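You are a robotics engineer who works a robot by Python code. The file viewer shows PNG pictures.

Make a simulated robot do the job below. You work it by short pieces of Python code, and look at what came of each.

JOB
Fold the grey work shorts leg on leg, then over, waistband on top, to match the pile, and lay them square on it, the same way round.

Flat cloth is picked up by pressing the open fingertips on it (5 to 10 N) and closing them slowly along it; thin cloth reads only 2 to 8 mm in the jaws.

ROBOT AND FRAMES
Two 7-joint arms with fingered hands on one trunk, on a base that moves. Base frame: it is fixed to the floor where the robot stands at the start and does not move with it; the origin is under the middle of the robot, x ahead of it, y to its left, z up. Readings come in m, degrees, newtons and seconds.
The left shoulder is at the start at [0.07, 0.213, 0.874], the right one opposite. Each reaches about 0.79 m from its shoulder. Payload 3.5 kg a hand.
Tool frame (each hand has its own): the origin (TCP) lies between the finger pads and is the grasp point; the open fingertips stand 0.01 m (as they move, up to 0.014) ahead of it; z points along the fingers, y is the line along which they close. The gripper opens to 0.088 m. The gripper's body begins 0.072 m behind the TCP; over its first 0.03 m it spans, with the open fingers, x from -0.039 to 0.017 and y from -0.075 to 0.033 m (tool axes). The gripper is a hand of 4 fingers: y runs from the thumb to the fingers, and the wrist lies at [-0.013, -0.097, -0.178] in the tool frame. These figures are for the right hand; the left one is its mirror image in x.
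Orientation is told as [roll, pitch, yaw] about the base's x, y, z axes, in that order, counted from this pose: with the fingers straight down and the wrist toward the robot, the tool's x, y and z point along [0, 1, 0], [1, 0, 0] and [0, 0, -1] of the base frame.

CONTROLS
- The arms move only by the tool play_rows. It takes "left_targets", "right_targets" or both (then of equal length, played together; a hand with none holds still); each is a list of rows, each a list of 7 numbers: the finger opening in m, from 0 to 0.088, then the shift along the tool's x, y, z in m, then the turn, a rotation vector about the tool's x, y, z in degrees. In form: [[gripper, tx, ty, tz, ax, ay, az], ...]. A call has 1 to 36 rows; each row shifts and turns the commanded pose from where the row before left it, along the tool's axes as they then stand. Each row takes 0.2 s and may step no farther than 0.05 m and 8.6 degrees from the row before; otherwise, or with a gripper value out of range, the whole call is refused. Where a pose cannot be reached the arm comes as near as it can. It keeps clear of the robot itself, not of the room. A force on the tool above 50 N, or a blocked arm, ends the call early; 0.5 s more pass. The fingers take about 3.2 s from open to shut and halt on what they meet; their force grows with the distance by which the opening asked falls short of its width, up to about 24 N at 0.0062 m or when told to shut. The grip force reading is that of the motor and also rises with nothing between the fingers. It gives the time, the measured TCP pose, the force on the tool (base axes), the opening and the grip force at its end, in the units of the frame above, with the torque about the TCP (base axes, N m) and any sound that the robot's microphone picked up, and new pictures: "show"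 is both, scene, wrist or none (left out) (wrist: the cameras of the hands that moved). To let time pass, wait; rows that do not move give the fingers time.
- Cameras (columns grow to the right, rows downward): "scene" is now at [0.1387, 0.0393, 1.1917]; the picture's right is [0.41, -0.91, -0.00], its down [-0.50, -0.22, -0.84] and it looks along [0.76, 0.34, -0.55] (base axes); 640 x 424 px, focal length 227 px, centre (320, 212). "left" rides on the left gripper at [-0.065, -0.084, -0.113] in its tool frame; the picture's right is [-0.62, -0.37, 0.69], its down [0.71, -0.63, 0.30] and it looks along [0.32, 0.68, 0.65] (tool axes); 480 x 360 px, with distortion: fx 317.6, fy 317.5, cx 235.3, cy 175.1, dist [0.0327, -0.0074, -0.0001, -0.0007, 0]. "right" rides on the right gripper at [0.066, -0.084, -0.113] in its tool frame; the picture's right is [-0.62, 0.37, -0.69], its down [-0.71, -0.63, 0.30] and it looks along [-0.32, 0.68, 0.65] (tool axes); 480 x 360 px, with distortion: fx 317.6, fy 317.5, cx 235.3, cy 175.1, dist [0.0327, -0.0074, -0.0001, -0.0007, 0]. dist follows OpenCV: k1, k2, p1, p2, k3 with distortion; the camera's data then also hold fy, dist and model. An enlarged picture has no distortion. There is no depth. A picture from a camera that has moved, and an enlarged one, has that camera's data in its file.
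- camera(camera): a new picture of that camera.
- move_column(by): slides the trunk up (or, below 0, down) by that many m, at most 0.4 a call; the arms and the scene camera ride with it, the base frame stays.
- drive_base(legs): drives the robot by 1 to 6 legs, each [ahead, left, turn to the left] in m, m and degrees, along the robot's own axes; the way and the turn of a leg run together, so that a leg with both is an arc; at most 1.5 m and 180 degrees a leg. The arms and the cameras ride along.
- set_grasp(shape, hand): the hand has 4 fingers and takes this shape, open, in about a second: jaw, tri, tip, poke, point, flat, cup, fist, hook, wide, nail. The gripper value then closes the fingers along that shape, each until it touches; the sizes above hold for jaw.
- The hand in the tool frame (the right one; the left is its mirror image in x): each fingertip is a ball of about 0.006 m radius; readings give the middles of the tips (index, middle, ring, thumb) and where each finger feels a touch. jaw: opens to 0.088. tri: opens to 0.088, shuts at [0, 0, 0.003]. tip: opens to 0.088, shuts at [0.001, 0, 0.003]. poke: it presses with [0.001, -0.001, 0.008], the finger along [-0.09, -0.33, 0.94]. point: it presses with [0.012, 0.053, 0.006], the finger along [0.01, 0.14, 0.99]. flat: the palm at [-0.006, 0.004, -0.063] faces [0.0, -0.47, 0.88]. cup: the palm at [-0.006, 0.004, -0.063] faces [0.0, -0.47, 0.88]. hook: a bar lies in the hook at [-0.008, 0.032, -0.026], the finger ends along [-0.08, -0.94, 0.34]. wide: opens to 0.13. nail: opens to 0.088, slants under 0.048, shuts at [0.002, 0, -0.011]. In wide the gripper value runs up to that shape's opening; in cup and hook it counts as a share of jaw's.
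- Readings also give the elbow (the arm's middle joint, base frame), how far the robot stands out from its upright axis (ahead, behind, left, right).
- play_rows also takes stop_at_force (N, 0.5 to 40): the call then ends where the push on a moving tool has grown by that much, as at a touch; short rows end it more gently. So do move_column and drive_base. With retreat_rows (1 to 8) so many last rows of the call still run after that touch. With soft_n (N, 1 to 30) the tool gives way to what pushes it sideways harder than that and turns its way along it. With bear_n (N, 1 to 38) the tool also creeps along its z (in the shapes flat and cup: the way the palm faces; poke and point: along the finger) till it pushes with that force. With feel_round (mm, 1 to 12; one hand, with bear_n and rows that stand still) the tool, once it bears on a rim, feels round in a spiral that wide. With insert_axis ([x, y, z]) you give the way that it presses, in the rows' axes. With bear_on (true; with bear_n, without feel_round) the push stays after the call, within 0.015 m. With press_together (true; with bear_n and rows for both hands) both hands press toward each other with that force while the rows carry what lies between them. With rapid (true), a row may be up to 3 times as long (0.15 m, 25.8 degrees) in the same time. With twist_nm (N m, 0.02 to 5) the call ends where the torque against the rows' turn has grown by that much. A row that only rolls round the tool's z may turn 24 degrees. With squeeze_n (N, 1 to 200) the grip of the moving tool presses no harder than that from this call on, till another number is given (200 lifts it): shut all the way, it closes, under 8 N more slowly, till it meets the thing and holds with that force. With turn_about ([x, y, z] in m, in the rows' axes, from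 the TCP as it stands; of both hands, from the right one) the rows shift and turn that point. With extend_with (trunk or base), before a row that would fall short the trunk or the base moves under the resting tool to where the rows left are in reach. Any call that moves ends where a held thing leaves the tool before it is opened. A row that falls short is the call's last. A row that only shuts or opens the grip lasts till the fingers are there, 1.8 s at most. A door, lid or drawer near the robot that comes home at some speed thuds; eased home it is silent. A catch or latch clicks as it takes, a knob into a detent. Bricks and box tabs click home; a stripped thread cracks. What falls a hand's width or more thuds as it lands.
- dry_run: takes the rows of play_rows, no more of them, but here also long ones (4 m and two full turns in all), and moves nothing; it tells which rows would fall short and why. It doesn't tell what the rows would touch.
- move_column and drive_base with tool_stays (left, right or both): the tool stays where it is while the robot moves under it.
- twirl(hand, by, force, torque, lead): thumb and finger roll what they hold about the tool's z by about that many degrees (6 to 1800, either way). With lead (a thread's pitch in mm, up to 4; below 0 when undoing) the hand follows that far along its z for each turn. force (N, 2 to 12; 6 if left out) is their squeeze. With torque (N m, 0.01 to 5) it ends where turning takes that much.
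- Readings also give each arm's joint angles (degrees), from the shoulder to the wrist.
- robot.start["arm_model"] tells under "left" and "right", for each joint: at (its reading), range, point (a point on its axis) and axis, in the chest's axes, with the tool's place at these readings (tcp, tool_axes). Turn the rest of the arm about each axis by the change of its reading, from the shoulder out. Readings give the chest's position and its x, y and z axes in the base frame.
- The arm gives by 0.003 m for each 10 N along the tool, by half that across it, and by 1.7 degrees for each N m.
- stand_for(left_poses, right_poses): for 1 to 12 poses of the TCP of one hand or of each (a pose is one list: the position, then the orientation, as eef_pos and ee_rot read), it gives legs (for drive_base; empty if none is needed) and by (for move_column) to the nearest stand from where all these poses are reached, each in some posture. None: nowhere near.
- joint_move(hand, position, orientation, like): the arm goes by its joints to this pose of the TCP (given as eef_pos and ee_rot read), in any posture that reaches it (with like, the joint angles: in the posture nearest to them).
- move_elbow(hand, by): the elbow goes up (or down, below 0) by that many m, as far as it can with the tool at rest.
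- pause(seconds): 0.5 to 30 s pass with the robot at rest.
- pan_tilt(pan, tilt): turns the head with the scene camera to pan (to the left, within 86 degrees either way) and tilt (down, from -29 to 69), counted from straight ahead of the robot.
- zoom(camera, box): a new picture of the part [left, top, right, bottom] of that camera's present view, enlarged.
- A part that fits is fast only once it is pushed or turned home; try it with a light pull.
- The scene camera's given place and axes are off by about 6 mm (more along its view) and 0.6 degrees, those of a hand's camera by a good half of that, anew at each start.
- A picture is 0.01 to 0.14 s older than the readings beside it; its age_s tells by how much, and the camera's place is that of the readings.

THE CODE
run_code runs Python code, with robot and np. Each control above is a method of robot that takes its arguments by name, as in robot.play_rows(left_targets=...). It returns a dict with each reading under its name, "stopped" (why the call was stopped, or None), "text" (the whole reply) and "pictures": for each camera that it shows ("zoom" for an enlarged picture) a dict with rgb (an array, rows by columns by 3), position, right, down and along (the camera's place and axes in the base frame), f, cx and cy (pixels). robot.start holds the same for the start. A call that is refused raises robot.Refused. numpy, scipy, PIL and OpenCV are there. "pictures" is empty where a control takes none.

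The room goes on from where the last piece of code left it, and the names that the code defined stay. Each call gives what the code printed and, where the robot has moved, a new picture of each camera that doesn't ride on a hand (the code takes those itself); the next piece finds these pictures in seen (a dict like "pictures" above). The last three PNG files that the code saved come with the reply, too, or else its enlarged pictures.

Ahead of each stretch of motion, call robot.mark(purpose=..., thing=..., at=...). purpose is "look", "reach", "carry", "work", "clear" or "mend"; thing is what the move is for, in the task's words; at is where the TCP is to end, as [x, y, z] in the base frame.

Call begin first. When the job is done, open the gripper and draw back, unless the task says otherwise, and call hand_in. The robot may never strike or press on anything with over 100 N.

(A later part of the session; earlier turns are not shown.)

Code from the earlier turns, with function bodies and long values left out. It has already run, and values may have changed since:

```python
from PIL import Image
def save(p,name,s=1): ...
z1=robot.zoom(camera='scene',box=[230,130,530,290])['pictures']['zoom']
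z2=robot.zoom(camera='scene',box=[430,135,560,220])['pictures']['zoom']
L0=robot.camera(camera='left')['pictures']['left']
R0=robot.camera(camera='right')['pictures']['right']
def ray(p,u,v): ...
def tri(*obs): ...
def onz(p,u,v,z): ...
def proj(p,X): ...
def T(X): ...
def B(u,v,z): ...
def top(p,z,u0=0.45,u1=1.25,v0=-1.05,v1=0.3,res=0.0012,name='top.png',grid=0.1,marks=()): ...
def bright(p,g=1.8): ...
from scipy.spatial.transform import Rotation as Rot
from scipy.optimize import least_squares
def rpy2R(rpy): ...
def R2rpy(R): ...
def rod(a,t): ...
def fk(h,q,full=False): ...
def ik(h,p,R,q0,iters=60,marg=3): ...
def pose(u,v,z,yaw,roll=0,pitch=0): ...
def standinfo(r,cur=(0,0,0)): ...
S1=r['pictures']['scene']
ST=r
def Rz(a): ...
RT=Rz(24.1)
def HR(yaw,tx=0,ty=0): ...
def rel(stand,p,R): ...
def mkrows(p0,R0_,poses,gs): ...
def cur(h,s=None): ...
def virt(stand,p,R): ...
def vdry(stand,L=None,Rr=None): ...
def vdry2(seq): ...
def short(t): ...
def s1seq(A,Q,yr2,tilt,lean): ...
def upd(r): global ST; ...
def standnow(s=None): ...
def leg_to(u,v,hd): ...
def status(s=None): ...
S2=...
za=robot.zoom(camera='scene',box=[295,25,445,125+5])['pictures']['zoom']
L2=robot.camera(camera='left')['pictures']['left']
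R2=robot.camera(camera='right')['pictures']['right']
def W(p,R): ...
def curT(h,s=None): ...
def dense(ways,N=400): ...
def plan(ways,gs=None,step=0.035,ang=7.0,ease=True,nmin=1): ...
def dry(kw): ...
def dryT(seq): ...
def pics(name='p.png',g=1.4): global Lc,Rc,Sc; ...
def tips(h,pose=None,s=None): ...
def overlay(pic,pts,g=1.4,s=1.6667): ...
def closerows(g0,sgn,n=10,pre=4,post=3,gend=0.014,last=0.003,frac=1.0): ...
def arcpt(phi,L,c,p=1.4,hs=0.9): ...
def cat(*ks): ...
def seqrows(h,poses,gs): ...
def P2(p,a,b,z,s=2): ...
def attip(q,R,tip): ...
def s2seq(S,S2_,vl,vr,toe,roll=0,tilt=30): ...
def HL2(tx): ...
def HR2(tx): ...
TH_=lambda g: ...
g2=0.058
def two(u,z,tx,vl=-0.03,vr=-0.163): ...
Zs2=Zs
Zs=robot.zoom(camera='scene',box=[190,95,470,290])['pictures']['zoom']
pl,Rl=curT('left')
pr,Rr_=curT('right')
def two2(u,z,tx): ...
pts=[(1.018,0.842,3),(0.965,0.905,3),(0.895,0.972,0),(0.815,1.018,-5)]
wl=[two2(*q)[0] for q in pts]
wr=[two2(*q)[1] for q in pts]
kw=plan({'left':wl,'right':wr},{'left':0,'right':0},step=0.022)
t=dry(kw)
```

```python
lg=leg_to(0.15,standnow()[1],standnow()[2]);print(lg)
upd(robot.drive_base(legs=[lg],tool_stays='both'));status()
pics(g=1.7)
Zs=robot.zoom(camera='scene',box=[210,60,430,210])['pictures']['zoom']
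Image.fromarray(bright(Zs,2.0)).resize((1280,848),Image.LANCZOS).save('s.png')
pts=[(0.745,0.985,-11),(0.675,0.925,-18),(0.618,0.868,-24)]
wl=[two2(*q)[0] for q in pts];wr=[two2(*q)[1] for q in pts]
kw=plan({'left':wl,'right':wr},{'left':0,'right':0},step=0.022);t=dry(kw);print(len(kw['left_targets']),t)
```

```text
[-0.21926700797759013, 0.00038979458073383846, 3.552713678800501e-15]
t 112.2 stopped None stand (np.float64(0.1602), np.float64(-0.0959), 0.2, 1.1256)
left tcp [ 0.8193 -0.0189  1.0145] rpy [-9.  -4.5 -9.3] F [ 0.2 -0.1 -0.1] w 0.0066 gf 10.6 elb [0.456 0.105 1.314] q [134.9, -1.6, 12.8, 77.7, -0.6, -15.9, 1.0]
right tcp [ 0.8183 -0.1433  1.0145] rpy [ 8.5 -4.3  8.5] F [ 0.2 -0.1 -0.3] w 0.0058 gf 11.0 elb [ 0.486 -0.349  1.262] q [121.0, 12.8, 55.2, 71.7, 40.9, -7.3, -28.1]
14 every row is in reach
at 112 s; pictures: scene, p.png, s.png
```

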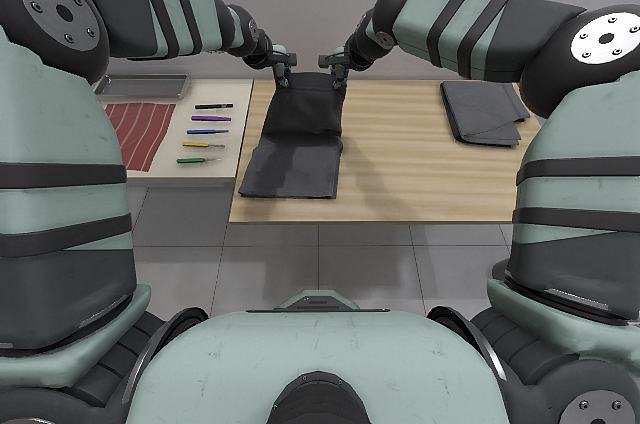

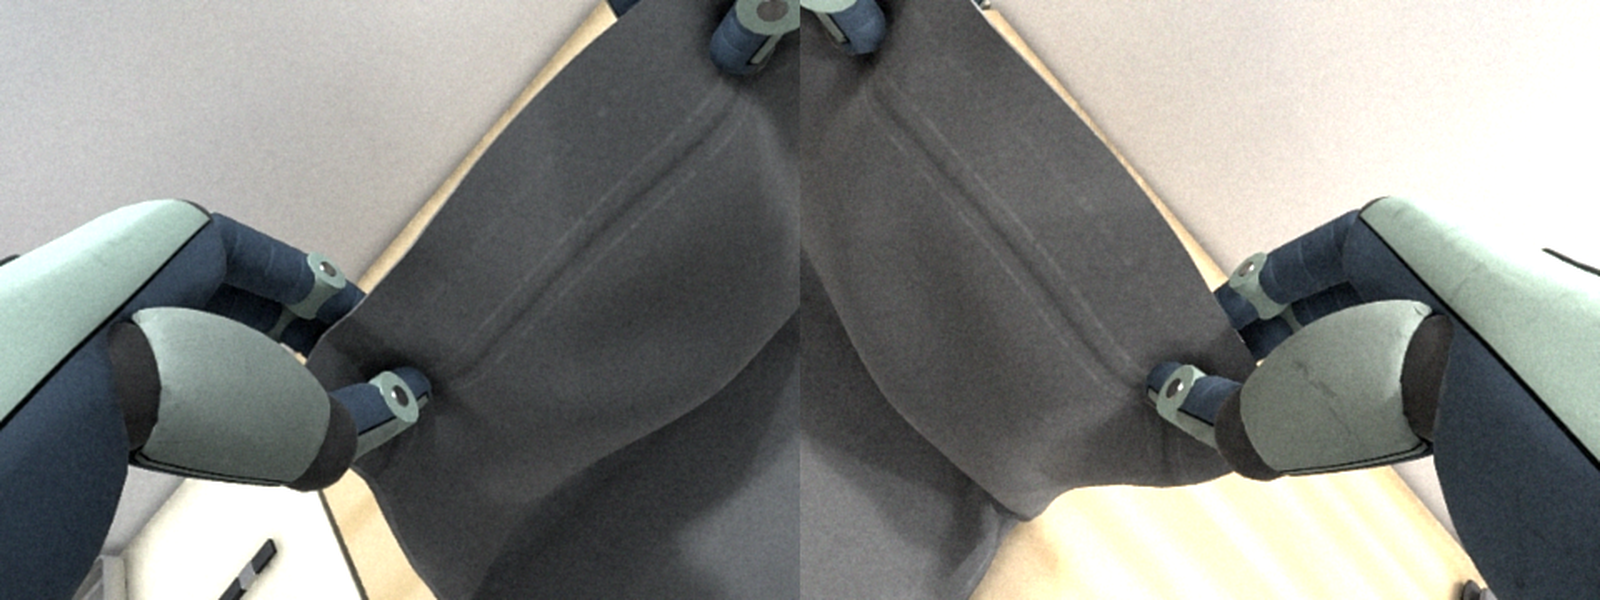

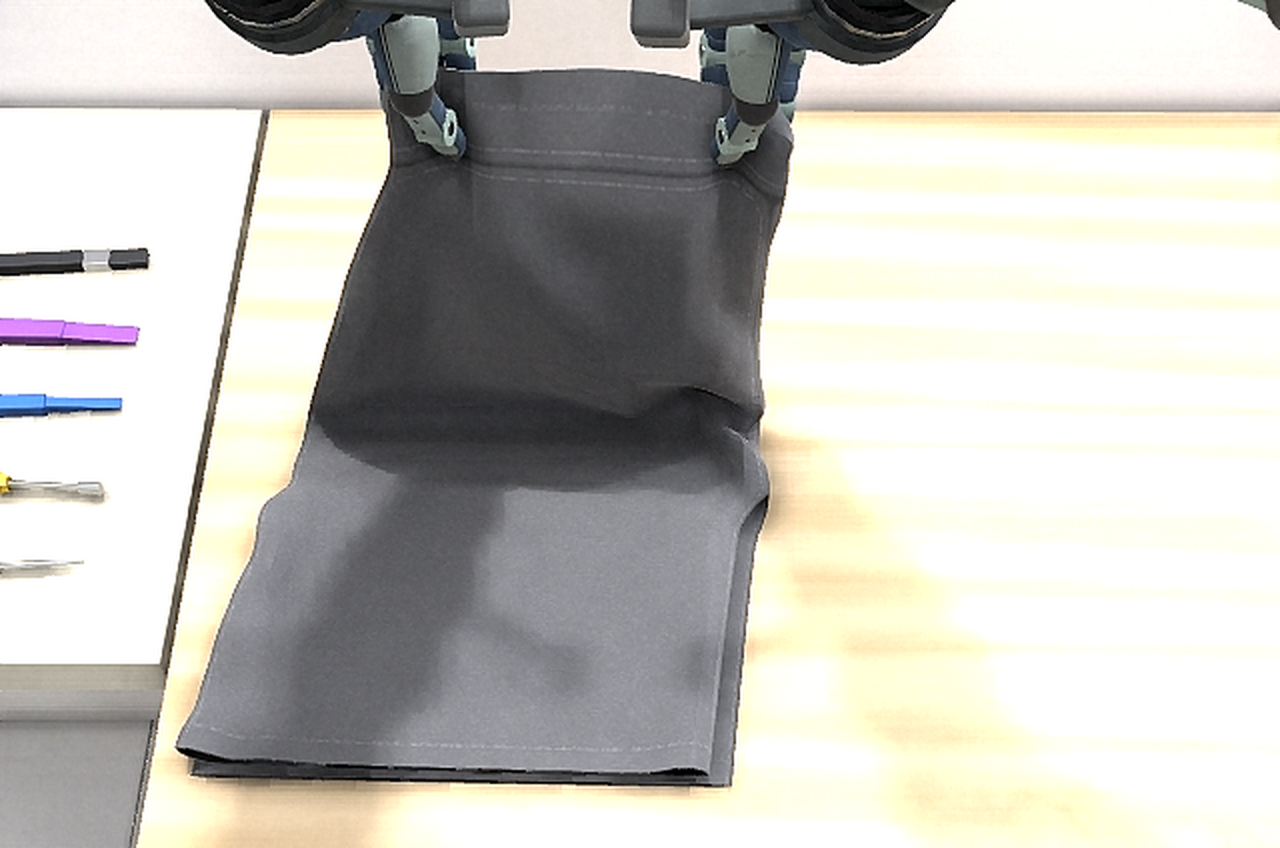

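```python
upd(robot.play_rows(**kw,show='none'));status()
pics(g=1.7)
Zs=robot.zoom(camera='scene',box=[200,105,420,251])['pictures']['zoom']
Image.fromarray(bright(Zs,2.0)).resize((1280,848),Image.LANCZOS).save('s.png')
print(tips('left').round(4),tips('right').round(4))
```

```text
t 116.4 stopped None stand (np.float64(0.1602), np.float64(-0.0959), 0.2, 1.1262)
left tcp [ 0.6197 -0.0114  0.8672] rpy [ -9. -24.  -9.] F [0.1 0.1 0. ] w 0.0066 gf 10.5 elb [0.48  0.094 1.279] q [126.6, -4.0, 9.7, 133.9, -11.8, 67.8, -10.2]
right tcp [ 0.6174 -0.1381  0.8676] rpy [  8.9 -24.    8.9] F [0.8 0.3 0.1] w 0.0056 gf 10.8 elb [ 0.502 -0.39   1.197] q [108.4, 20.6, 47.9, 131.3, 37.6, 69.3, -7.0]
[[ 0.6308 -0.0191  0.8699]
 [ 0.6316 -0.0046  0.8671]
 [ 0.6291  0.0113  0.8658]
 [ 0.6189 -0.0135  0.8675]] [[ 0.628  -0.1309  0.8695]
 [ 0.627  -0.1451  0.8675]
 [ 0.6262 -0.1596  0.8648]
 [ 0.6174 -0.1363  0.8679]]
at 116 s; pictures: scene, p.png, s.png
```

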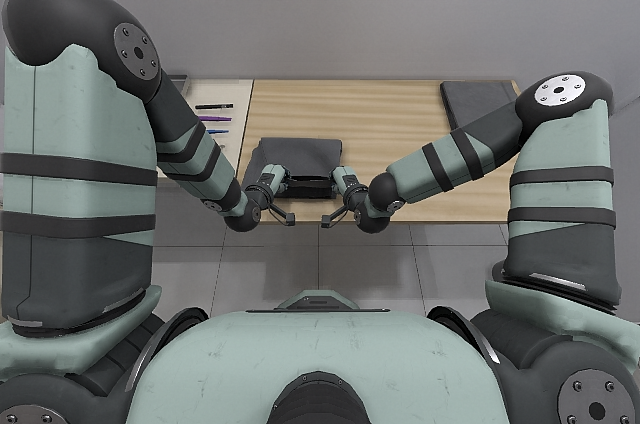

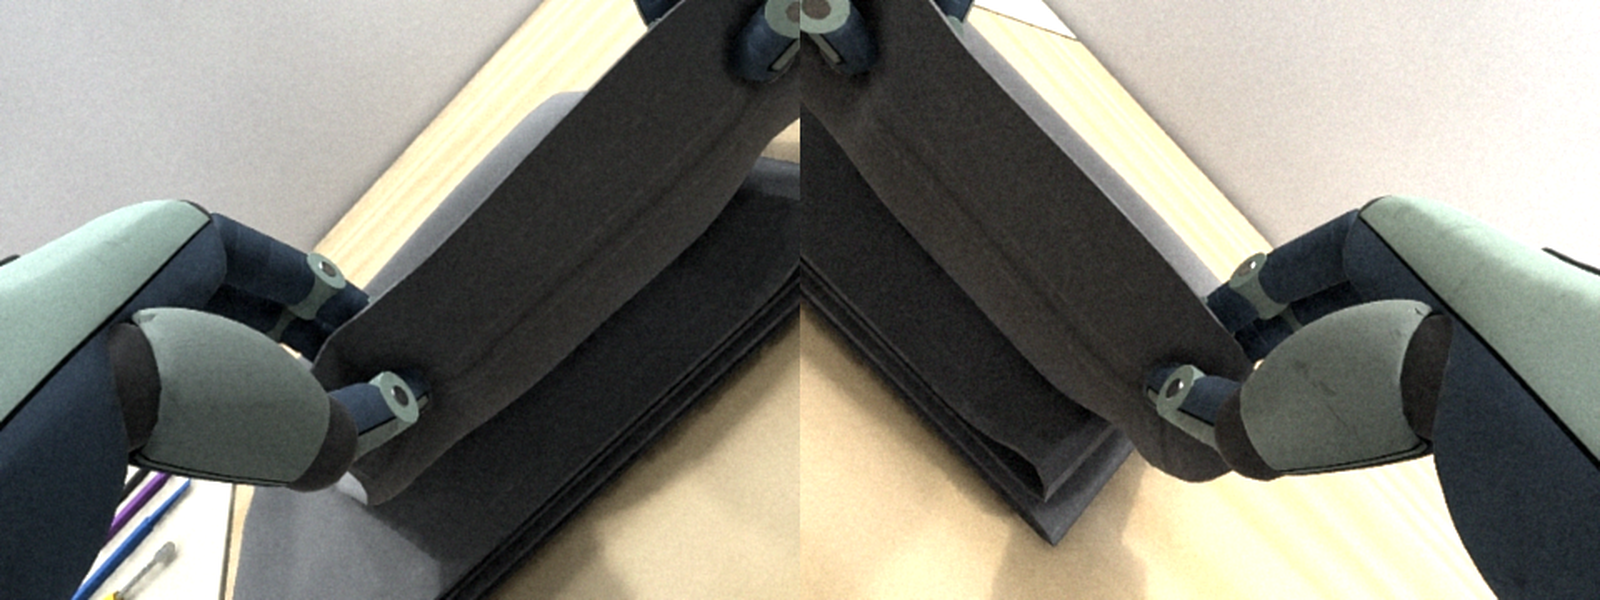

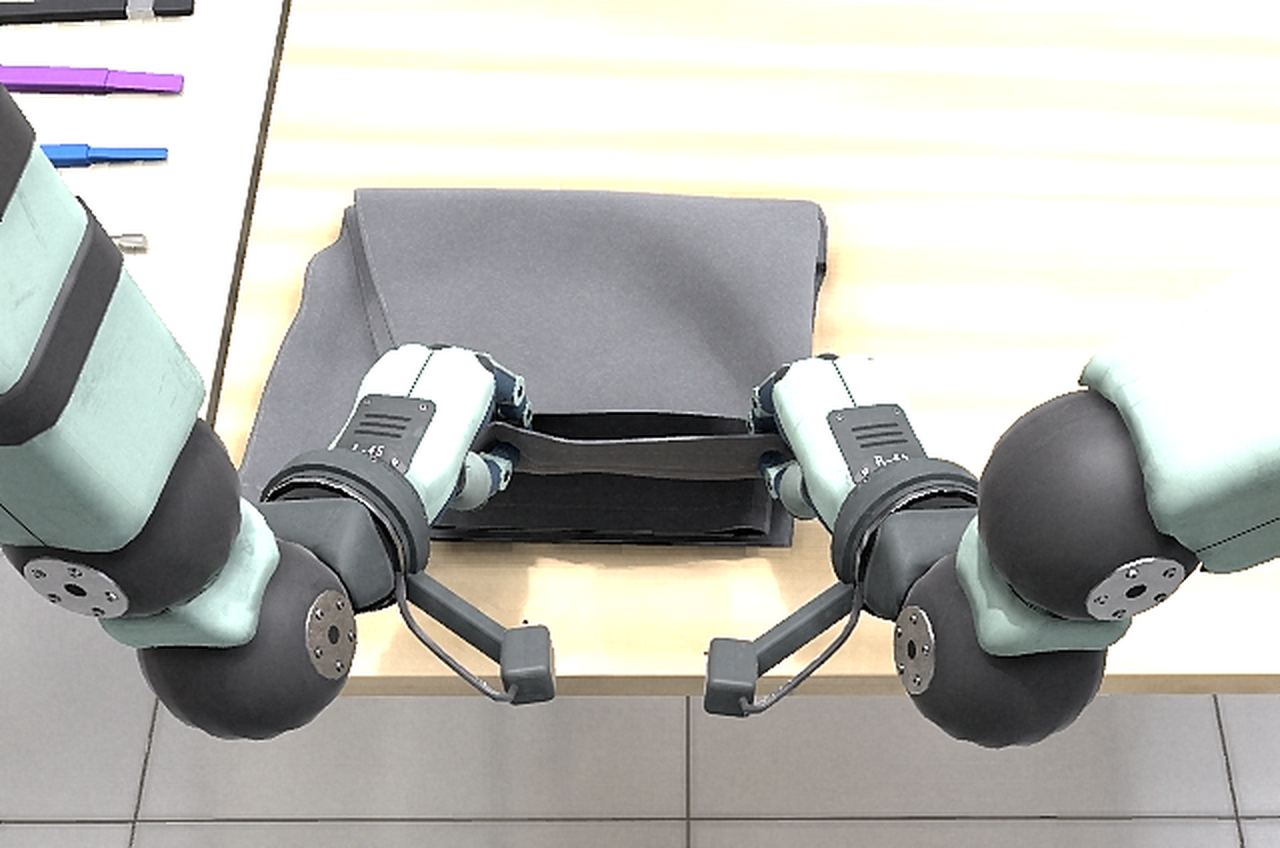

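```python
Zd=robot.zoom(camera='scene',box=[272,155,348,205])['pictures']['zoom']
im=(np.clip(np.asarray(Zd['rgb']).astype(float)/255*2.0,0,1)**0.6*255).astype(np.uint8)
Image.fromarray(im).resize((1280,848),Image.LANCZOS).save('a.png')
for n,(a_,b_,z) in dict(foldL=(357,190,.828),foldM=(600,192,.832),foldR=(820,203,.828),LI=(790,547,.805),edge=(640,675,.803),topedge=(640,411,.86)).items(): print(n,P2(Zs,a_,b_,z))
s=1.6667
print('LI by R cam',P2(Rc,1055-800,545,0.805,s),'top',P2(Rc,1046-800,500,0.81,s),'hem by L cam',P2(Lc,500,572,0.805,s))
for h in ('left','right'):
    a_,b_=proj(Zd,np.array([RT@q for q in tips(h)]));print(h,(a_*2).round(),(b_*2).round())
```

```text
foldL [0.826 0.102 0.828]
foldM [ 0.821 -0.037  0.832]
foldR [ 0.817 -0.162  0.828]
LI [ 0.606 -0.14   0.805]
edge [ 0.535 -0.064  0.803]
topedge [ 0.652 -0.064  0.86 ]
LI by R cam [ 0.608 -0.15   0.805] top [ 0.614 -0.138  0.81 ] hem by L cam [0.61  0.015 0.805]
left [361. 276. 180. 325.] [424. 429. 446. 493.]
right [1038. 1124. 1210. 1072.] [440. 451. 465. 499.]
at 116 s; pictures: a.png
```

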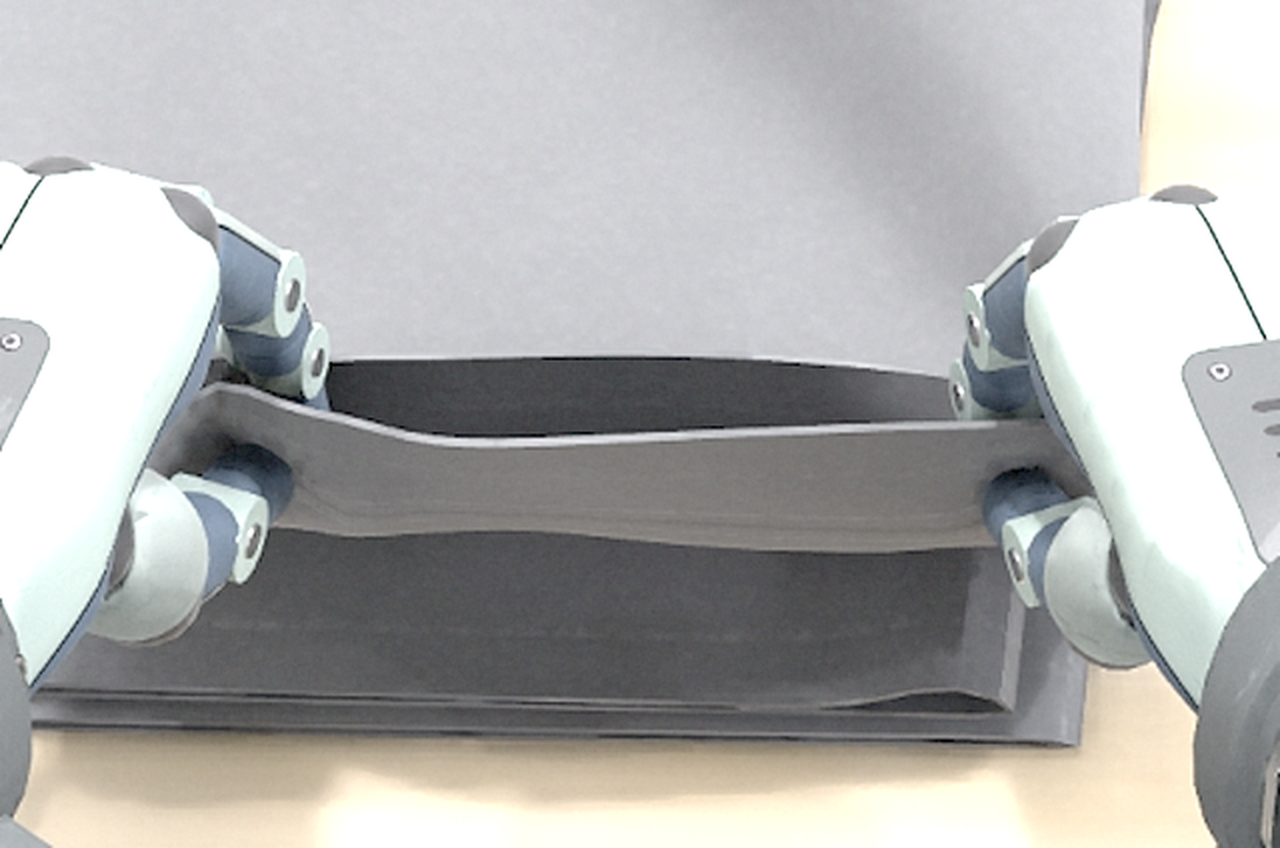

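```python
pts=[(0.611,0.857,-25),(0.603,0.844,-27),(0.598,0.836,-28),(0.597,0.834,-28)]
PL=[two2(*q)[0] for q in pts];PR=[two2(*q)[1] for q in pts]
pts2=[(0.596,0.834,-27),(0.593,0.834,-25),(0.589,0.834,-22),(0.584,0.834,-19),(0.579,0.834,-16),(0.574,0.834,-13),(0.569,0.834,-10),(0.564,0.834,-8),(0.56,0.834,-6),(0.558,0.834,-5)]
gg=[0.014,0.02,0.026,0.032,0.038,0.044,0.05,0.056,0.06,0.06]
PL2=[two2(*q)[0] for q in pts2];PR2=[two2(*q)[1] for q in pts2]
t=dry(dict(left_targets=seqrows('left',PL+PL2,[0]*4+gg),right_targets=seqrows('right',PR+PR2,[0]*4+gg)));print(t)
if t.startswith('every'):
    upd(robot.play_rows(left_targets=seqrows('left',PL,[0]*4),right_targets=seqrows('right',PR,[0]*4),show='none'));status()
    robot.mark(purpose='clear',thing='grey work shorts: let go of the waistband',at=list(B(0.558,-0.01,0.834)))
    upd(robot.play_rows(left_targets=seqrows('left',PL2,gg),right_targets=seqrows('right',PR2,gg),show='none'));status()
    pics(g=1.7)
    Zs=robot.zoom(camera='scene',box=[200,105,420,251])['pictures']['zoom']
    Image.fromarray(bright(Zs,2.0)).resize((1280,848),Image.LANCZOS).save('s.png')
    print(tips('left').round(4),tips('right').round(4))
```

```text
every row is in reach
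t 118.0 stopped None stand (np.float64(0.1602), np.float64(-0.0959), 0.2, 1.1261)
left tcp [ 0.5985 -0.0108  0.8341] rpy [ -8.9 -28.   -9.2] F [0.4 0.1 0.9] w 0.0066 gf 10.6 elb [0.487 0.02  1.23 ] q [117.7, -19.5, 1.4, 133.4, -16.8, 82.7, -0.5]
right tcp [ 0.5953 -0.1361  0.8341] rpy [  9.1 -27.8   9.2] F [1.1 0.2 0.3] w 0.0056 gf 10.5 elb [ 0.515 -0.333  1.19 ] q [107.2, 8.4, 34.1, 131.1, 24.3, 81.9, -4.1]
t 120.5 stopped None stand (np.float64(0.1602), np.float64(-0.0959), 0.2, 1.1246)
left tcp [ 0.5583 -0.0097  0.834 ] rpy [-9.2 -5.1 -8.7] F [ 0.3 -0.1  0. ] w 0.058 gf 0.1 elb [0.478 0.12  1.283] q [127.4, 2.2, 21.6, 137.7, 13.0, 50.4, 5.6]
right tcp [ 0.5575 -0.1348  0.8339] rpy [ 8.9 -5.2  8.9] F [ 0.1 -0.   0.2] w 0.0581 gf 0.1 elb [ 0.503 -0.41   1.1  ] q [85.9, 26.0, 79.7, 132.7, 80.0, 54.0, 7.9]
[[ 0.592  -0.0201  0.8349]
 [ 0.5948 -0.0066  0.8317]
 [ 0.597   0.0078  0.8335]
 [ 0.5227 -0.0049  0.828 ]] [[ 0.5911 -0.1233  0.8358]
 [ 0.5941 -0.1372  0.833 ]
 [ 0.5956 -0.1516  0.8335]
 [ 0.5221 -0.1401  0.827 ]]
at 121 s; pictures: scene, p.png, s.png
```

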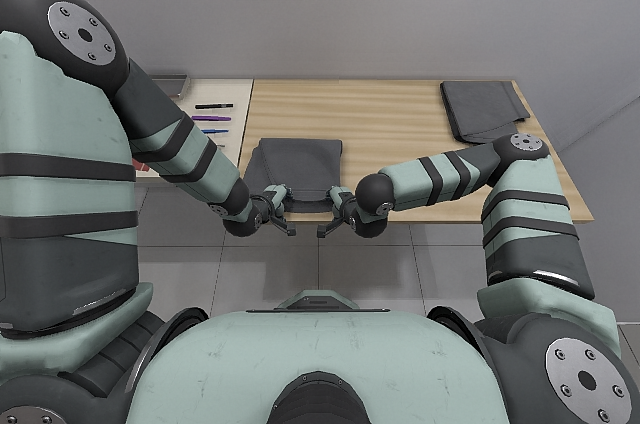

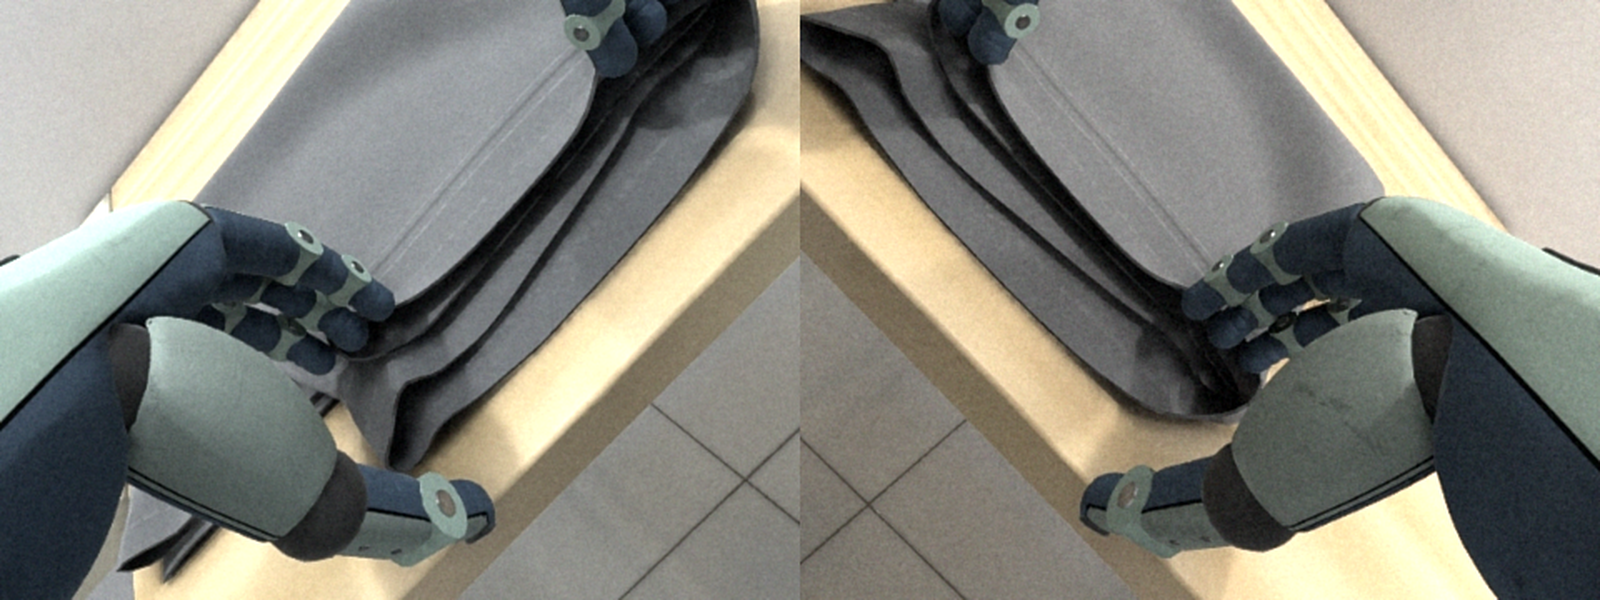

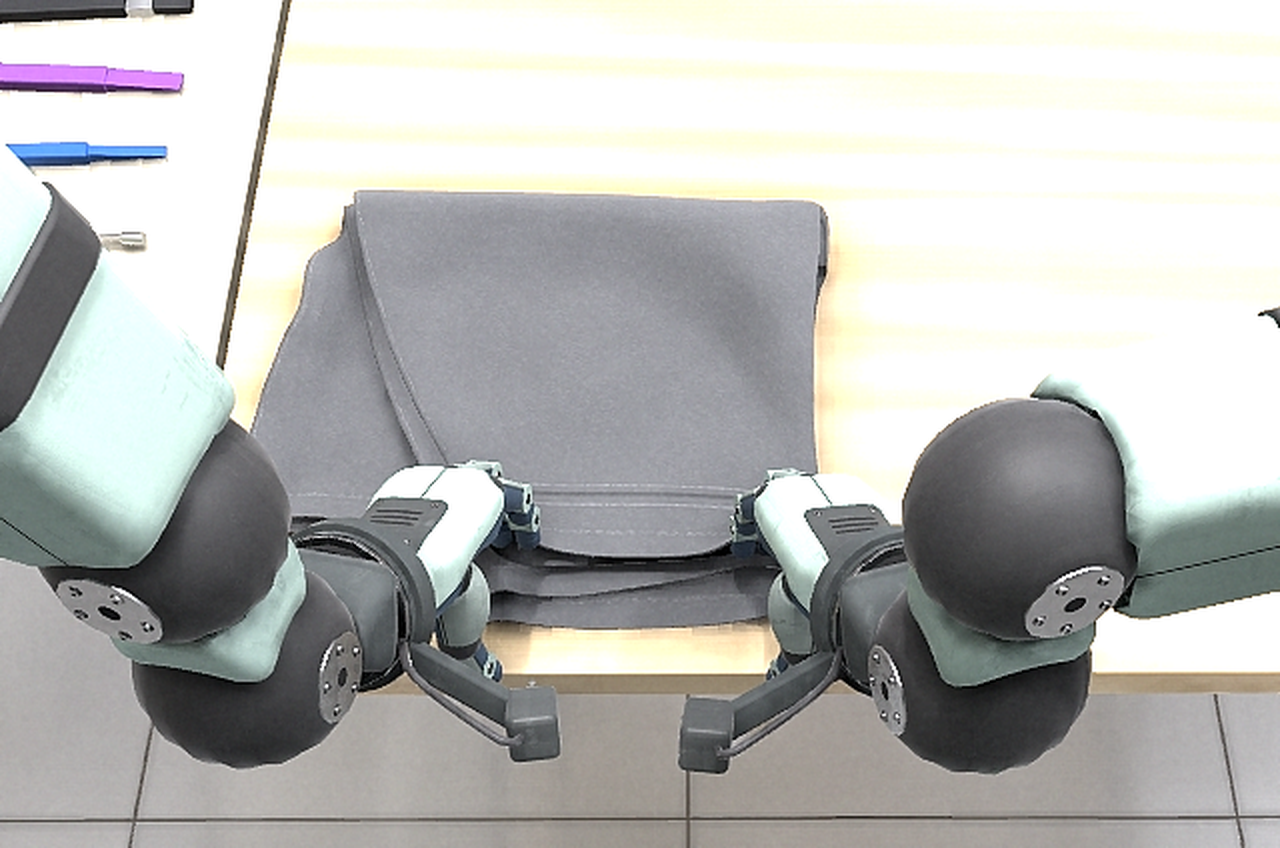

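```python
a=robot.zoom(camera='left',box=[150,120,310,280])['pictures']['zoom']
b=robot.zoom(camera='right',box=[170,120,330,280])['pictures']['zoom']
def gam(p,g=2.0,e=0.7): return (np.clip(np.asarray(p['rgb']).astype(float)/255*g,0,1)**e*255).astype(np.uint8)
Image.fromarray(np.hstack([gam(a),gam(b)])).resize((1600,600),Image.LANCZOS).save('a.png')
a=robot.zoom(camera='left',box=[300,0,460,120])['pictures']['zoom']
b=robot.zoom(camera='right',box=[20,0,180,120])['pictures']['zoom']
Image.fromarray(np.hstack([gam(a),gam(b)])).resize((1600,600),Image.LANCZOS).save('b.png')
for n,(a_,b_,z) in dict(foldL=(357,192,.828),foldM=(600,195,.832),foldR=(820,203,.828),outer=(640,556,.828),inner=(640,628,.806),edge=(640,675,.803)).items(): print(n,P2(Zs,a_,b_,z))
```

```text
foldL [0.823 0.102 0.828]
foldM [ 0.817 -0.037  0.832]
foldR [ 0.815 -0.162  0.828]
outer [ 0.587 -0.064  0.828]
inner [ 0.558 -0.064  0.806]
edge [ 0.534 -0.064  0.803]
at 121 s; pictures: a.png, b.png
```

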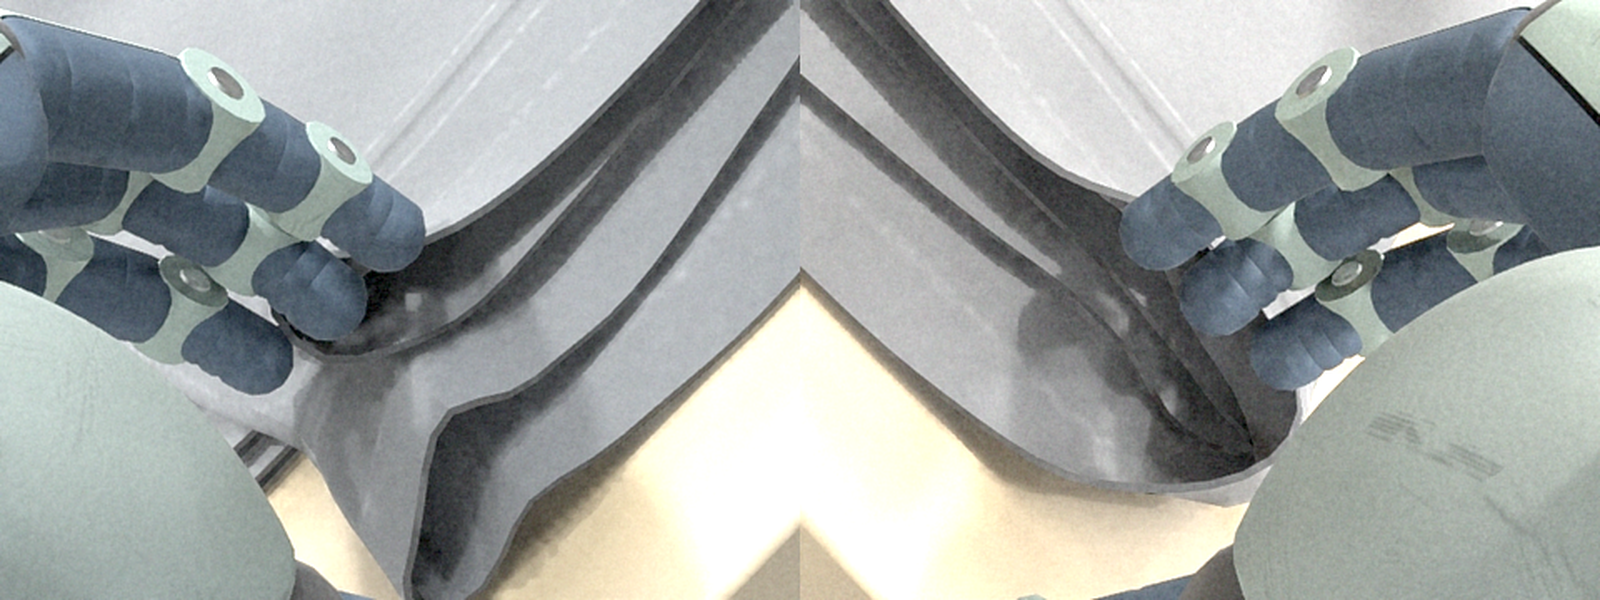

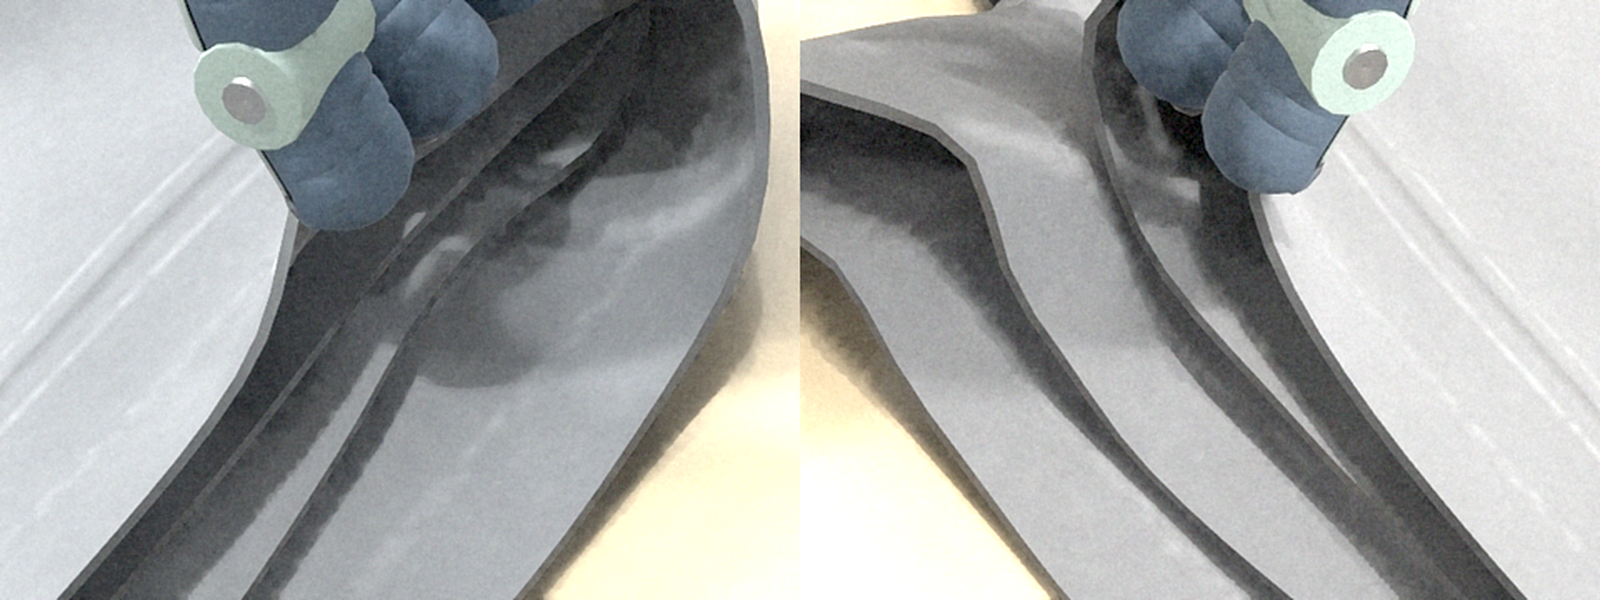

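```python
def fixcam(p,x=None):
    x=CX if x is None else x
    M=np.array([p['right'],p['down'],p['along']],float).T
    M2=M@Rot.from_rotvec(x[:3]).as_matrix()
    return dict(p,right=M2[:,0],down=M2[:,1],along=M2[:,2],position=np.array(p['position'])+M@x[3:6])
# points seen by both the head and a hand camera (pixel lists), and told fingertips
pts_obs={
 'crotch':[(z1,287,200,1),(S2,189,190.5,1),(L0,332.5,22.5,0),(R0,25.5,10.5,0)],
 'LO':[(z1,47,281,1),(L0,350,257.5,0)],
 'LI':[(z1,283,283,1),(S2,181.5,283,1),(L0,456,35.5,0)],
 'tabNL':[(z1,26,317,1),(S1,129,146,1),(L0,390,294,0)],
 'RO':[(z1,577,279,1),(S2,360.5,218.5,1),(R0,208.5,231.5,0)],
 'tabNR':[(S1,531,28,1),(S2,534,181,1),(R0,345.5,298.5,0)],
 'pFL':[(za,95,107.5,1),(z2,70,124,1),(R2,142.8,82.2,0),(R0,268,36.5,0)],
 'pNL':[(za,246.5,370.5,1),(z2,247.5,271.5,1),(R2,62.4,276,0),(R0,263,129,0)],
 'pWB':[(za,547.5,194,1),(z2,524,219.5,1)],
 'pH1':[(za,538.5,314,1),(z2,540.5,285,1)],
 'pH2':[(za,535,343,1),(z2,541.5,302.5,1)],
 'wbR':[(S2,249,83.5,1),(z1,360,121,1),(L2,338,52,0)]}
known=[(Zs2,B(1.021,-0.0539,0.8811),266,106.5),(Zs2,B(1.021,-0.1886,0.8804),354,109),(Zd,B(0.6189,-0.0135,0.8675),130,240),(Zd,B(0.6174,-0.1363,0.8679),509,249)]
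names=list(pts_obs);X0=np.array([tri(*[o[:3] for o in pts_obs[n]])[0] for n in names])
def res(x):
    r=list(x[:3]/0.008)+list(x[3:6]/0.006)+list(x[6:9]/0.004)+list(x[9:12]/0.004)
    for i,n in enumerate(names):
        X=x[12+3*i:15+3*i]
        for p_,a_,b_,sc in pts_obs[n]:
            q=fixcam(p_,x[:6]) if sc else fixcam(p_,np.r_[x[6:9] if (p_ is L0 or p_ is L2) else x[9:12],0,0,0])
            o,d=ray(q,a_,b_);r+=list(np.cross(X-o,d)/(0.002 if sc else 0.004))
        if n.startswith('tab'): r.append((X[2]-0.803)/0.002)
        if n in('crotch','LI'): r.append((X[2]-0.806)/0.002)
    for p_,X,a_,b_ in known:
        o,d=ray(fixcam(p_,x[:6]),a_,b_);r+=list(np.cross(X-o,d)/0.003)
    return np.array(r)
sol=least_squares(res,np.r_[np.zeros(12),X0.ravel()]);CX=sol.x[:6];print(np.degrees(CX[:3]).round(2),CX[3:].round(4),np.degrees(sol.x[6:12]).round(2),'rms',np.sqrt(np.mean(sol.fun**2)).round(2))
for i,n in enumerate(names): print(n,T(sol.x[12+3*i:15+3*i]).round(4))
print('pFR',T(onz(fixcam(za),418,41,0.835)).round(4),'tabFR',T(onz(fixcam(za),437,35,0.803)).round(4))
for n,(a_,b_,z) in dict(foldL=(357,192,.828),foldM=(600,195,.832),foldR=(822,203,.828),edgeR=(816,450,.82),inner=(640,628,.806),seam=(385,345,.82),hip=(308,262,.81)).items(): print(n,P2(fixcam(Zs),a_,b_,z))
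```

```text
[-0.25  0.53 -0.04] [ 0.0034 -0.0028  0.0036] [ 0.16  0.05 -0.05 -0.36  0.14  0.14] rms 0.48
crotch [ 0.7723 -0.1745  0.8061]
LO [0.5855 0.143  0.8084]
LI [ 0.5832 -0.1387  0.8059]
tabNL [0.5335 0.1553 0.8031]
RO [ 0.5834 -0.4882  0.8127]
tabNR [ 0.5392 -0.8931  0.8025]
pFL [ 1.094  -0.5746  0.8374]
pNL [ 0.825  -0.5739  0.833 ]
pWB [ 0.9081 -0.8318  0.8333]
pH1 [ 0.8125 -0.7677  0.8296]
pH2 [ 0.794  -0.7552  0.8263]
wbR [ 1.0602 -0.3707  0.8136]
pFR [ 1.096  -0.8346  0.835 ] tabFR [ 1.1522 -0.8937  0.803 ]
foldL [0.82  0.09  0.828]
foldM [ 0.815 -0.048  0.832]
foldR [ 0.813 -0.173  0.828]
edgeR [ 0.654 -0.163  0.82 ]
inner [ 0.558 -0.073  0.806]
seam [0.72  0.066 0.82 ]
hip [0.785 0.118 0.81 ]
at 121 s; pictures: none, as the robot has not moved
```

```python
ROT=92.3
C0=np.array([0.8175,-0.0415,0]);C1=np.array([0.961,-0.573,0])   # middle of the fold edge: now / on the pile
def xf(pose,ang,c,dz=0,pre=None):
    p,R=pose;Rr=Rz(ang);q=np.array(c,float)+Rr@(np.array([p[0],p[1],0])-C0);q[2]=p[2]+dz
    R2=Rr@R
    if pre is not None: R2=pre@R2
    return q,R2
def Ru(a): return Rot.from_euler('x',a,degrees=True).as_matrix()
def s3seq(P,D,yl,yr,lean,leanL=0,vr=-0.118,vl=0.045,tilt=0):
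    gl=((0.777,vl,0.82),HR(yl,0,leanL));gr=((0.773,vr,0.82),HR(yr,0,-lean))
    up=lambda g,dz,du=0:((g[0][0]+du,g[0][1],g[0][2]+dz),g[1])
    S=standnow()
    w=[(S,((0.53,0.0,0.9),HL2(0)),((0.53,-0.15,0.9),HR2(0))),(S,((0.68,0.08,0.95),HR(-70)),((0.64,-0.17,0.93),HR(0))),
       (P,((0.78,0.08,0.93),HR(-125)),((0.76,-0.14,0.92),HR(yr,0,-lean))),(P,up(gl,0.06,0.03),up(gr,0.06,0.03)),(P,up(gl,0,0.03),up(gr,0,0.03)),(P,gl,gr),(P,up(gl,0.12,-0.02),up(gr,0.12,-0.02)),(P,up(gl,0.26,-0.02),up(gr,0.26,-0.02))]
    # carry
    a1=D[2]-P[2];c=np.array([D[0],D[1],0])+Rz(a1)@(C0+np.array([-0.02,0,0])-np.array([P[0],P[1],0]))
    st=C1+np.array([0,-0.2,0]);mid=(c+st)/2
    w+=[(D,xf(gl,(a1+ROT)/2,mid,0.26),xf(gr,(a1+ROT)/2,mid,0.26)),(D,xf(gl,ROT,st,0.255),xf(gr,ROT,st,0.255)),
        (D,xf(gl,ROT,C1+[0,-0.09,0],0.14,Ru(-tilt/2)),xf(gr,ROT,C1+[0,-0.09,0],0.14,Ru(-tilt/2))),(D,xf(gl,ROT,C1,0.04,Ru(-tilt)),xf(gr,ROT,C1,0.04,Ru(-tilt))),(D,xf(gl,ROT,C1+[0,0.05,0],0.05),xf(gr,ROT,C1+[0,0.05,0],0.05))]
    return w
print(HR(0,0,-10)[:,2],(Ru(-10)@HR(0))[:,2])
cz=standnow()[3]
for P in [(0.33,-0.05,-20,cz),(0.33,0.03,-20,cz),(0.30,0.05,-35,cz)]:
  for D in [(0.355,-0.68,12,cz),(0.34,-0.68,20,cz)]:
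    for yl,yr,lean in [(-160,-20,10),(-175,-15,15)]:
        print(P[:3],D[:3],yl,yr,lean,dryT(s3seq(P,D,yl,yr,lean)))
```

```text
[ 0.         -0.17364818 -0.98480775] [ 0.         -0.17364818 -0.98480775]
(0.33, -0.05, -20) (0.355, -0.68, 12) -160 -20 10 left hand would fall short: row 1, 10 (row 1: joint 4 at its end (1 is at the shoulder); short by 0.019 m and 1.0 degrees
(0.33, -0.05, -20) (0.355, -0.68, 12) -175 -15 15 left hand would fall short: row 1, 10 (row 1: joint 4 at its end (1 is at the shoulder); short by 0.019 m and 1.0 degrees | right hand would fall short: row 4, 5, 6, 7, 8 (row 4: the arm would meet the robot's body; short by 0.021 m and 0.0 degrees
(0.33, -0.05, -20) (0.34, -0.68, 20) -160 -20 10 left hand would fall short: row 1, 10, 11 (row 1: joint 4 at its end (1 is at the shoulder); short by 0.019 m and 1.0 degrees
(0.33, -0.05, -20) (0.34, -0.68, 20) -175 -15 15 left hand would fall short: row 1, 10, 11 (row 1: joint 4 at its end (1 is at the shoulder); short by 0.019 m and 1.0 degrees | right hand would fall short: row 4, 5, 6, 7, 8 (row 4: the arm would meet the robot's body; short by 0.021 m and 0.0 degrees
(0.33, 0.03, -20) (0.355, -0.68, 12) -160 -20 10 left hand would fall short: row 1, 10 (row 1: joint 4 at its end (1 is at the shoulder); short by 0.019 m and 1.0 degrees
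(0.33, 0.03, -20) (0.355, -0.68, 12) -175 -15 15 left hand would fall short: row 1, 10 (row 1: joint 4 at its end (1 is at the shoulder); short by 0.019 m and 1.0 degrees
(0.33, 0.03, -20) (0.34, -0.68, 20) -160 -20 10 left hand would fall short: row 1, 10, 11 (row 1: joint 4 at its end (1 is at the shoulder); short by 0.019 m and 1.0 degrees
(0.33, 0.03, -20) (0.34, -0.68, 20) -175 -15 15 left hand would fall short: row 1, 10, 11 (row 1: joint 4 at its end (1 is at the shoulder); short by 0.019 m and 1.0 degrees
(0.3, 0.05, -35) (0.355, -0.68, 12) -160 -20 10 left hand would fall short: row 1, 10 (row 1: joint 4 at its end (1 is at the shoulder); short by 0.019 m and 1.0 degrees
(0.3, 0.05, -35) (0.355, -0.68, 12) -175 -15 15 left hand would fall short: row 1, 10 (row 1: joint 4 at its end (1 is at the shoulder); short by 0.019 m and 1.0 degrees | right hand would fall short: row 4 (row 4: the arm would meet the robot's body; short by 0.011 m and 0.0 degrees
(0.3, 0.05, -35) (0.34, -0.68, 20) -160 -20 10 left hand would fall short: row 1, 10, 11 (row 1: joint 4 at its end (1 is at the shoulder); short by 0.019 m and 1.0 degrees
(0.3, 0.05, -35) (0.34, -0.68, 20) -175 -15 15 left hand would fall short: row 1, 10, 11 (row 1: joint 4 at its end (1 is at the shoulder); short by 0.019 m and 1.0 degrees | right hand would fall short: row 4 (row 4: the arm would meet the robot's body; short by 0.011 m and 0.0 degrees
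at 121 s; pictures: scene
```

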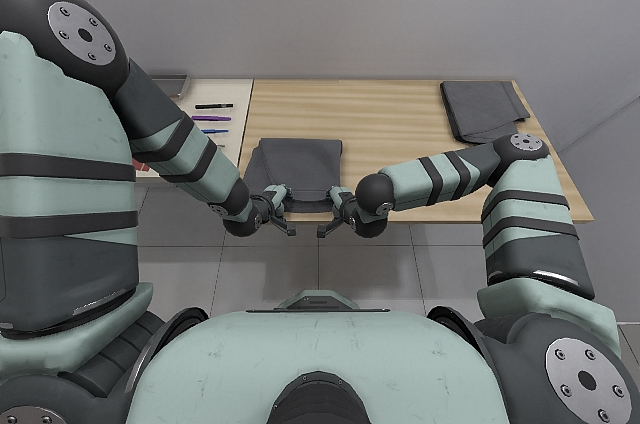

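```python
print('cab',T(onz(fixcam(S1),474,210,0)).round(3),T(onz(fixcam(S2),467,301,0)).round(3),T(tri((fixcam(S1),474,210),(fixcam(S2),467,301))[0]).round(3))
def full(seq):
    return dryT(seq)
for c_ in (cz,1.16):
  for D in [(0.36,-0.70,8,c_),(0.355,-0.72,12,c_),(0.36,-0.74,8,c_),(0.35,-0.74,15,c_)]:
    for yl,yr,lean,leanL in [(-168,-12,12,0),(-168,-12,12,10)]:
        P=(0.33,0.02,-20,c_);w=s3seq(P,D,yl,yr,lean,leanL);w[0]=(w[0][0],((0.545,0.0,0.88),HL2(0)),((0.545,-0.15,0.88),HR2(0)))
        print(D,yl,yr,lean,leanL,dryT(w))
print(HR(-168,0,10)[:,2],Rz(92)@HR(-168,0,10)[:,2],Rz(92)@HR(-12,0,-12)[:,2])
```

```text
cab [ 0.263 -1.088  0.   ] [ 0.261 -1.084  0.   ] [ 0.262 -1.078  0.01 ]
(0.36, -0.7, 8, 1.1246) -168 -12 12 0 right hand would fall short: row 13 (row 13: the arm is stretched; short by 0.017 m and 0.0 degrees
(0.36, -0.7, 8, 1.1246) -168 -12 12 10 right hand would fall short: row 13 (row 13: the arm is stretched; short by 0.017 m and 0.0 degrees
(0.355, -0.72, 12, 1.1246) -168 -12 12 0 right hand would fall short: row 13 (row 13: the arm is stretched; short by 0.01 m and 0.0 degrees; the last pose is in reach with the trunk moved by -0.05 m
(0.355, -0.72, 12, 1.1246) -168 -12 12 10 right hand would fall short: row 13 (row 13: the arm is stretched; short by 0.01 m and 0.0 degrees; the last pose is in reach with the trunk moved by -0.05 m
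(0.36, -0.74, 8, 1.1246) -168 -12 12 0 right hand would fall short: row 12, 13 (row 12: the arm is stretched; short by 0.012 m and 0.0 degrees
(0.36, -0.74, 8, 1.1246) -168 -12 12 10 right hand would fall short: row 12, 13 (row 12: the arm is stretched; short by 0.012 m and 0.0 degrees
(0.35, -0.74, 15, 1.1246) -168 -12 12 0 right hand would fall short: row 13 (row 13: the arm is stretched; short by 0.016 m and 0.0 degrees
(0.35, -0.74, 15, 1.1246) -168 -12 12 10 right hand would fall short: row 13 (row 13: the arm is stretched; short by 0.016 m and 0.0 degrees
(0.36, -0.7, 8, 1.16) -168 -12 12 0 right hand would fall short: row 13 (row 13: the arm is stretched; short by 0.039 m and 0.0 degrees
(0.36, -0.7, 8, 1.16) -168 -12 12 10 right hand would fall short: row 13 (row 13: the arm is stretched; short by 0.039 m and 0.0 degrees
(0.355, -0.72, 12, 1.16) -168 -12 12 0 right hand would fall short: row 13 (row 13: the arm is stretched; short by 0.027 m and 0.0 degrees; the last pose is in reach with the trunk moved by -0.1 m
(0.355, -0.72, 12, 1.16) -168 -12 12 10 right hand would fall short: row 13 (row 13: the arm is stretched; short by 0.027 m and 0.0 degrees; the last pose is in reach with the trunk moved by -0.1 m
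(0.36, -0.74, 8, 1.16) -168 -12 12 0 right hand would fall short: row 12, 13 (row 12: the arm is stretched; short by 0.029 m and 0.0 degrees
(0.36, -0.74, 8, 1.16) -168 -12 12 10 right hand would fall short: row 12, 13 (row 12: the arm is stretched; short by 0.027 m and 0.0 degrees
(0.35, -0.74, 15, 1.16) -168 -12 12 0 right hand would fall short: row 13 (row 13: the arm is stretched; short by 0.033 m and 0.0 degrees
(0.35, -0.74, 15, 1.16) -168 -12 12 10 right hand would fall short: row 13 (row 13: the arm is stretched; short by 0.033 m and 0.0 degrees
[ 0.03610349 -0.16985355 -0.98480775] [ 0.16849008  0.0420093  -0.98480775] [ 0.20475305 -0.03610349 -0.9781476 ]
at 121 s; pictures: scene
```

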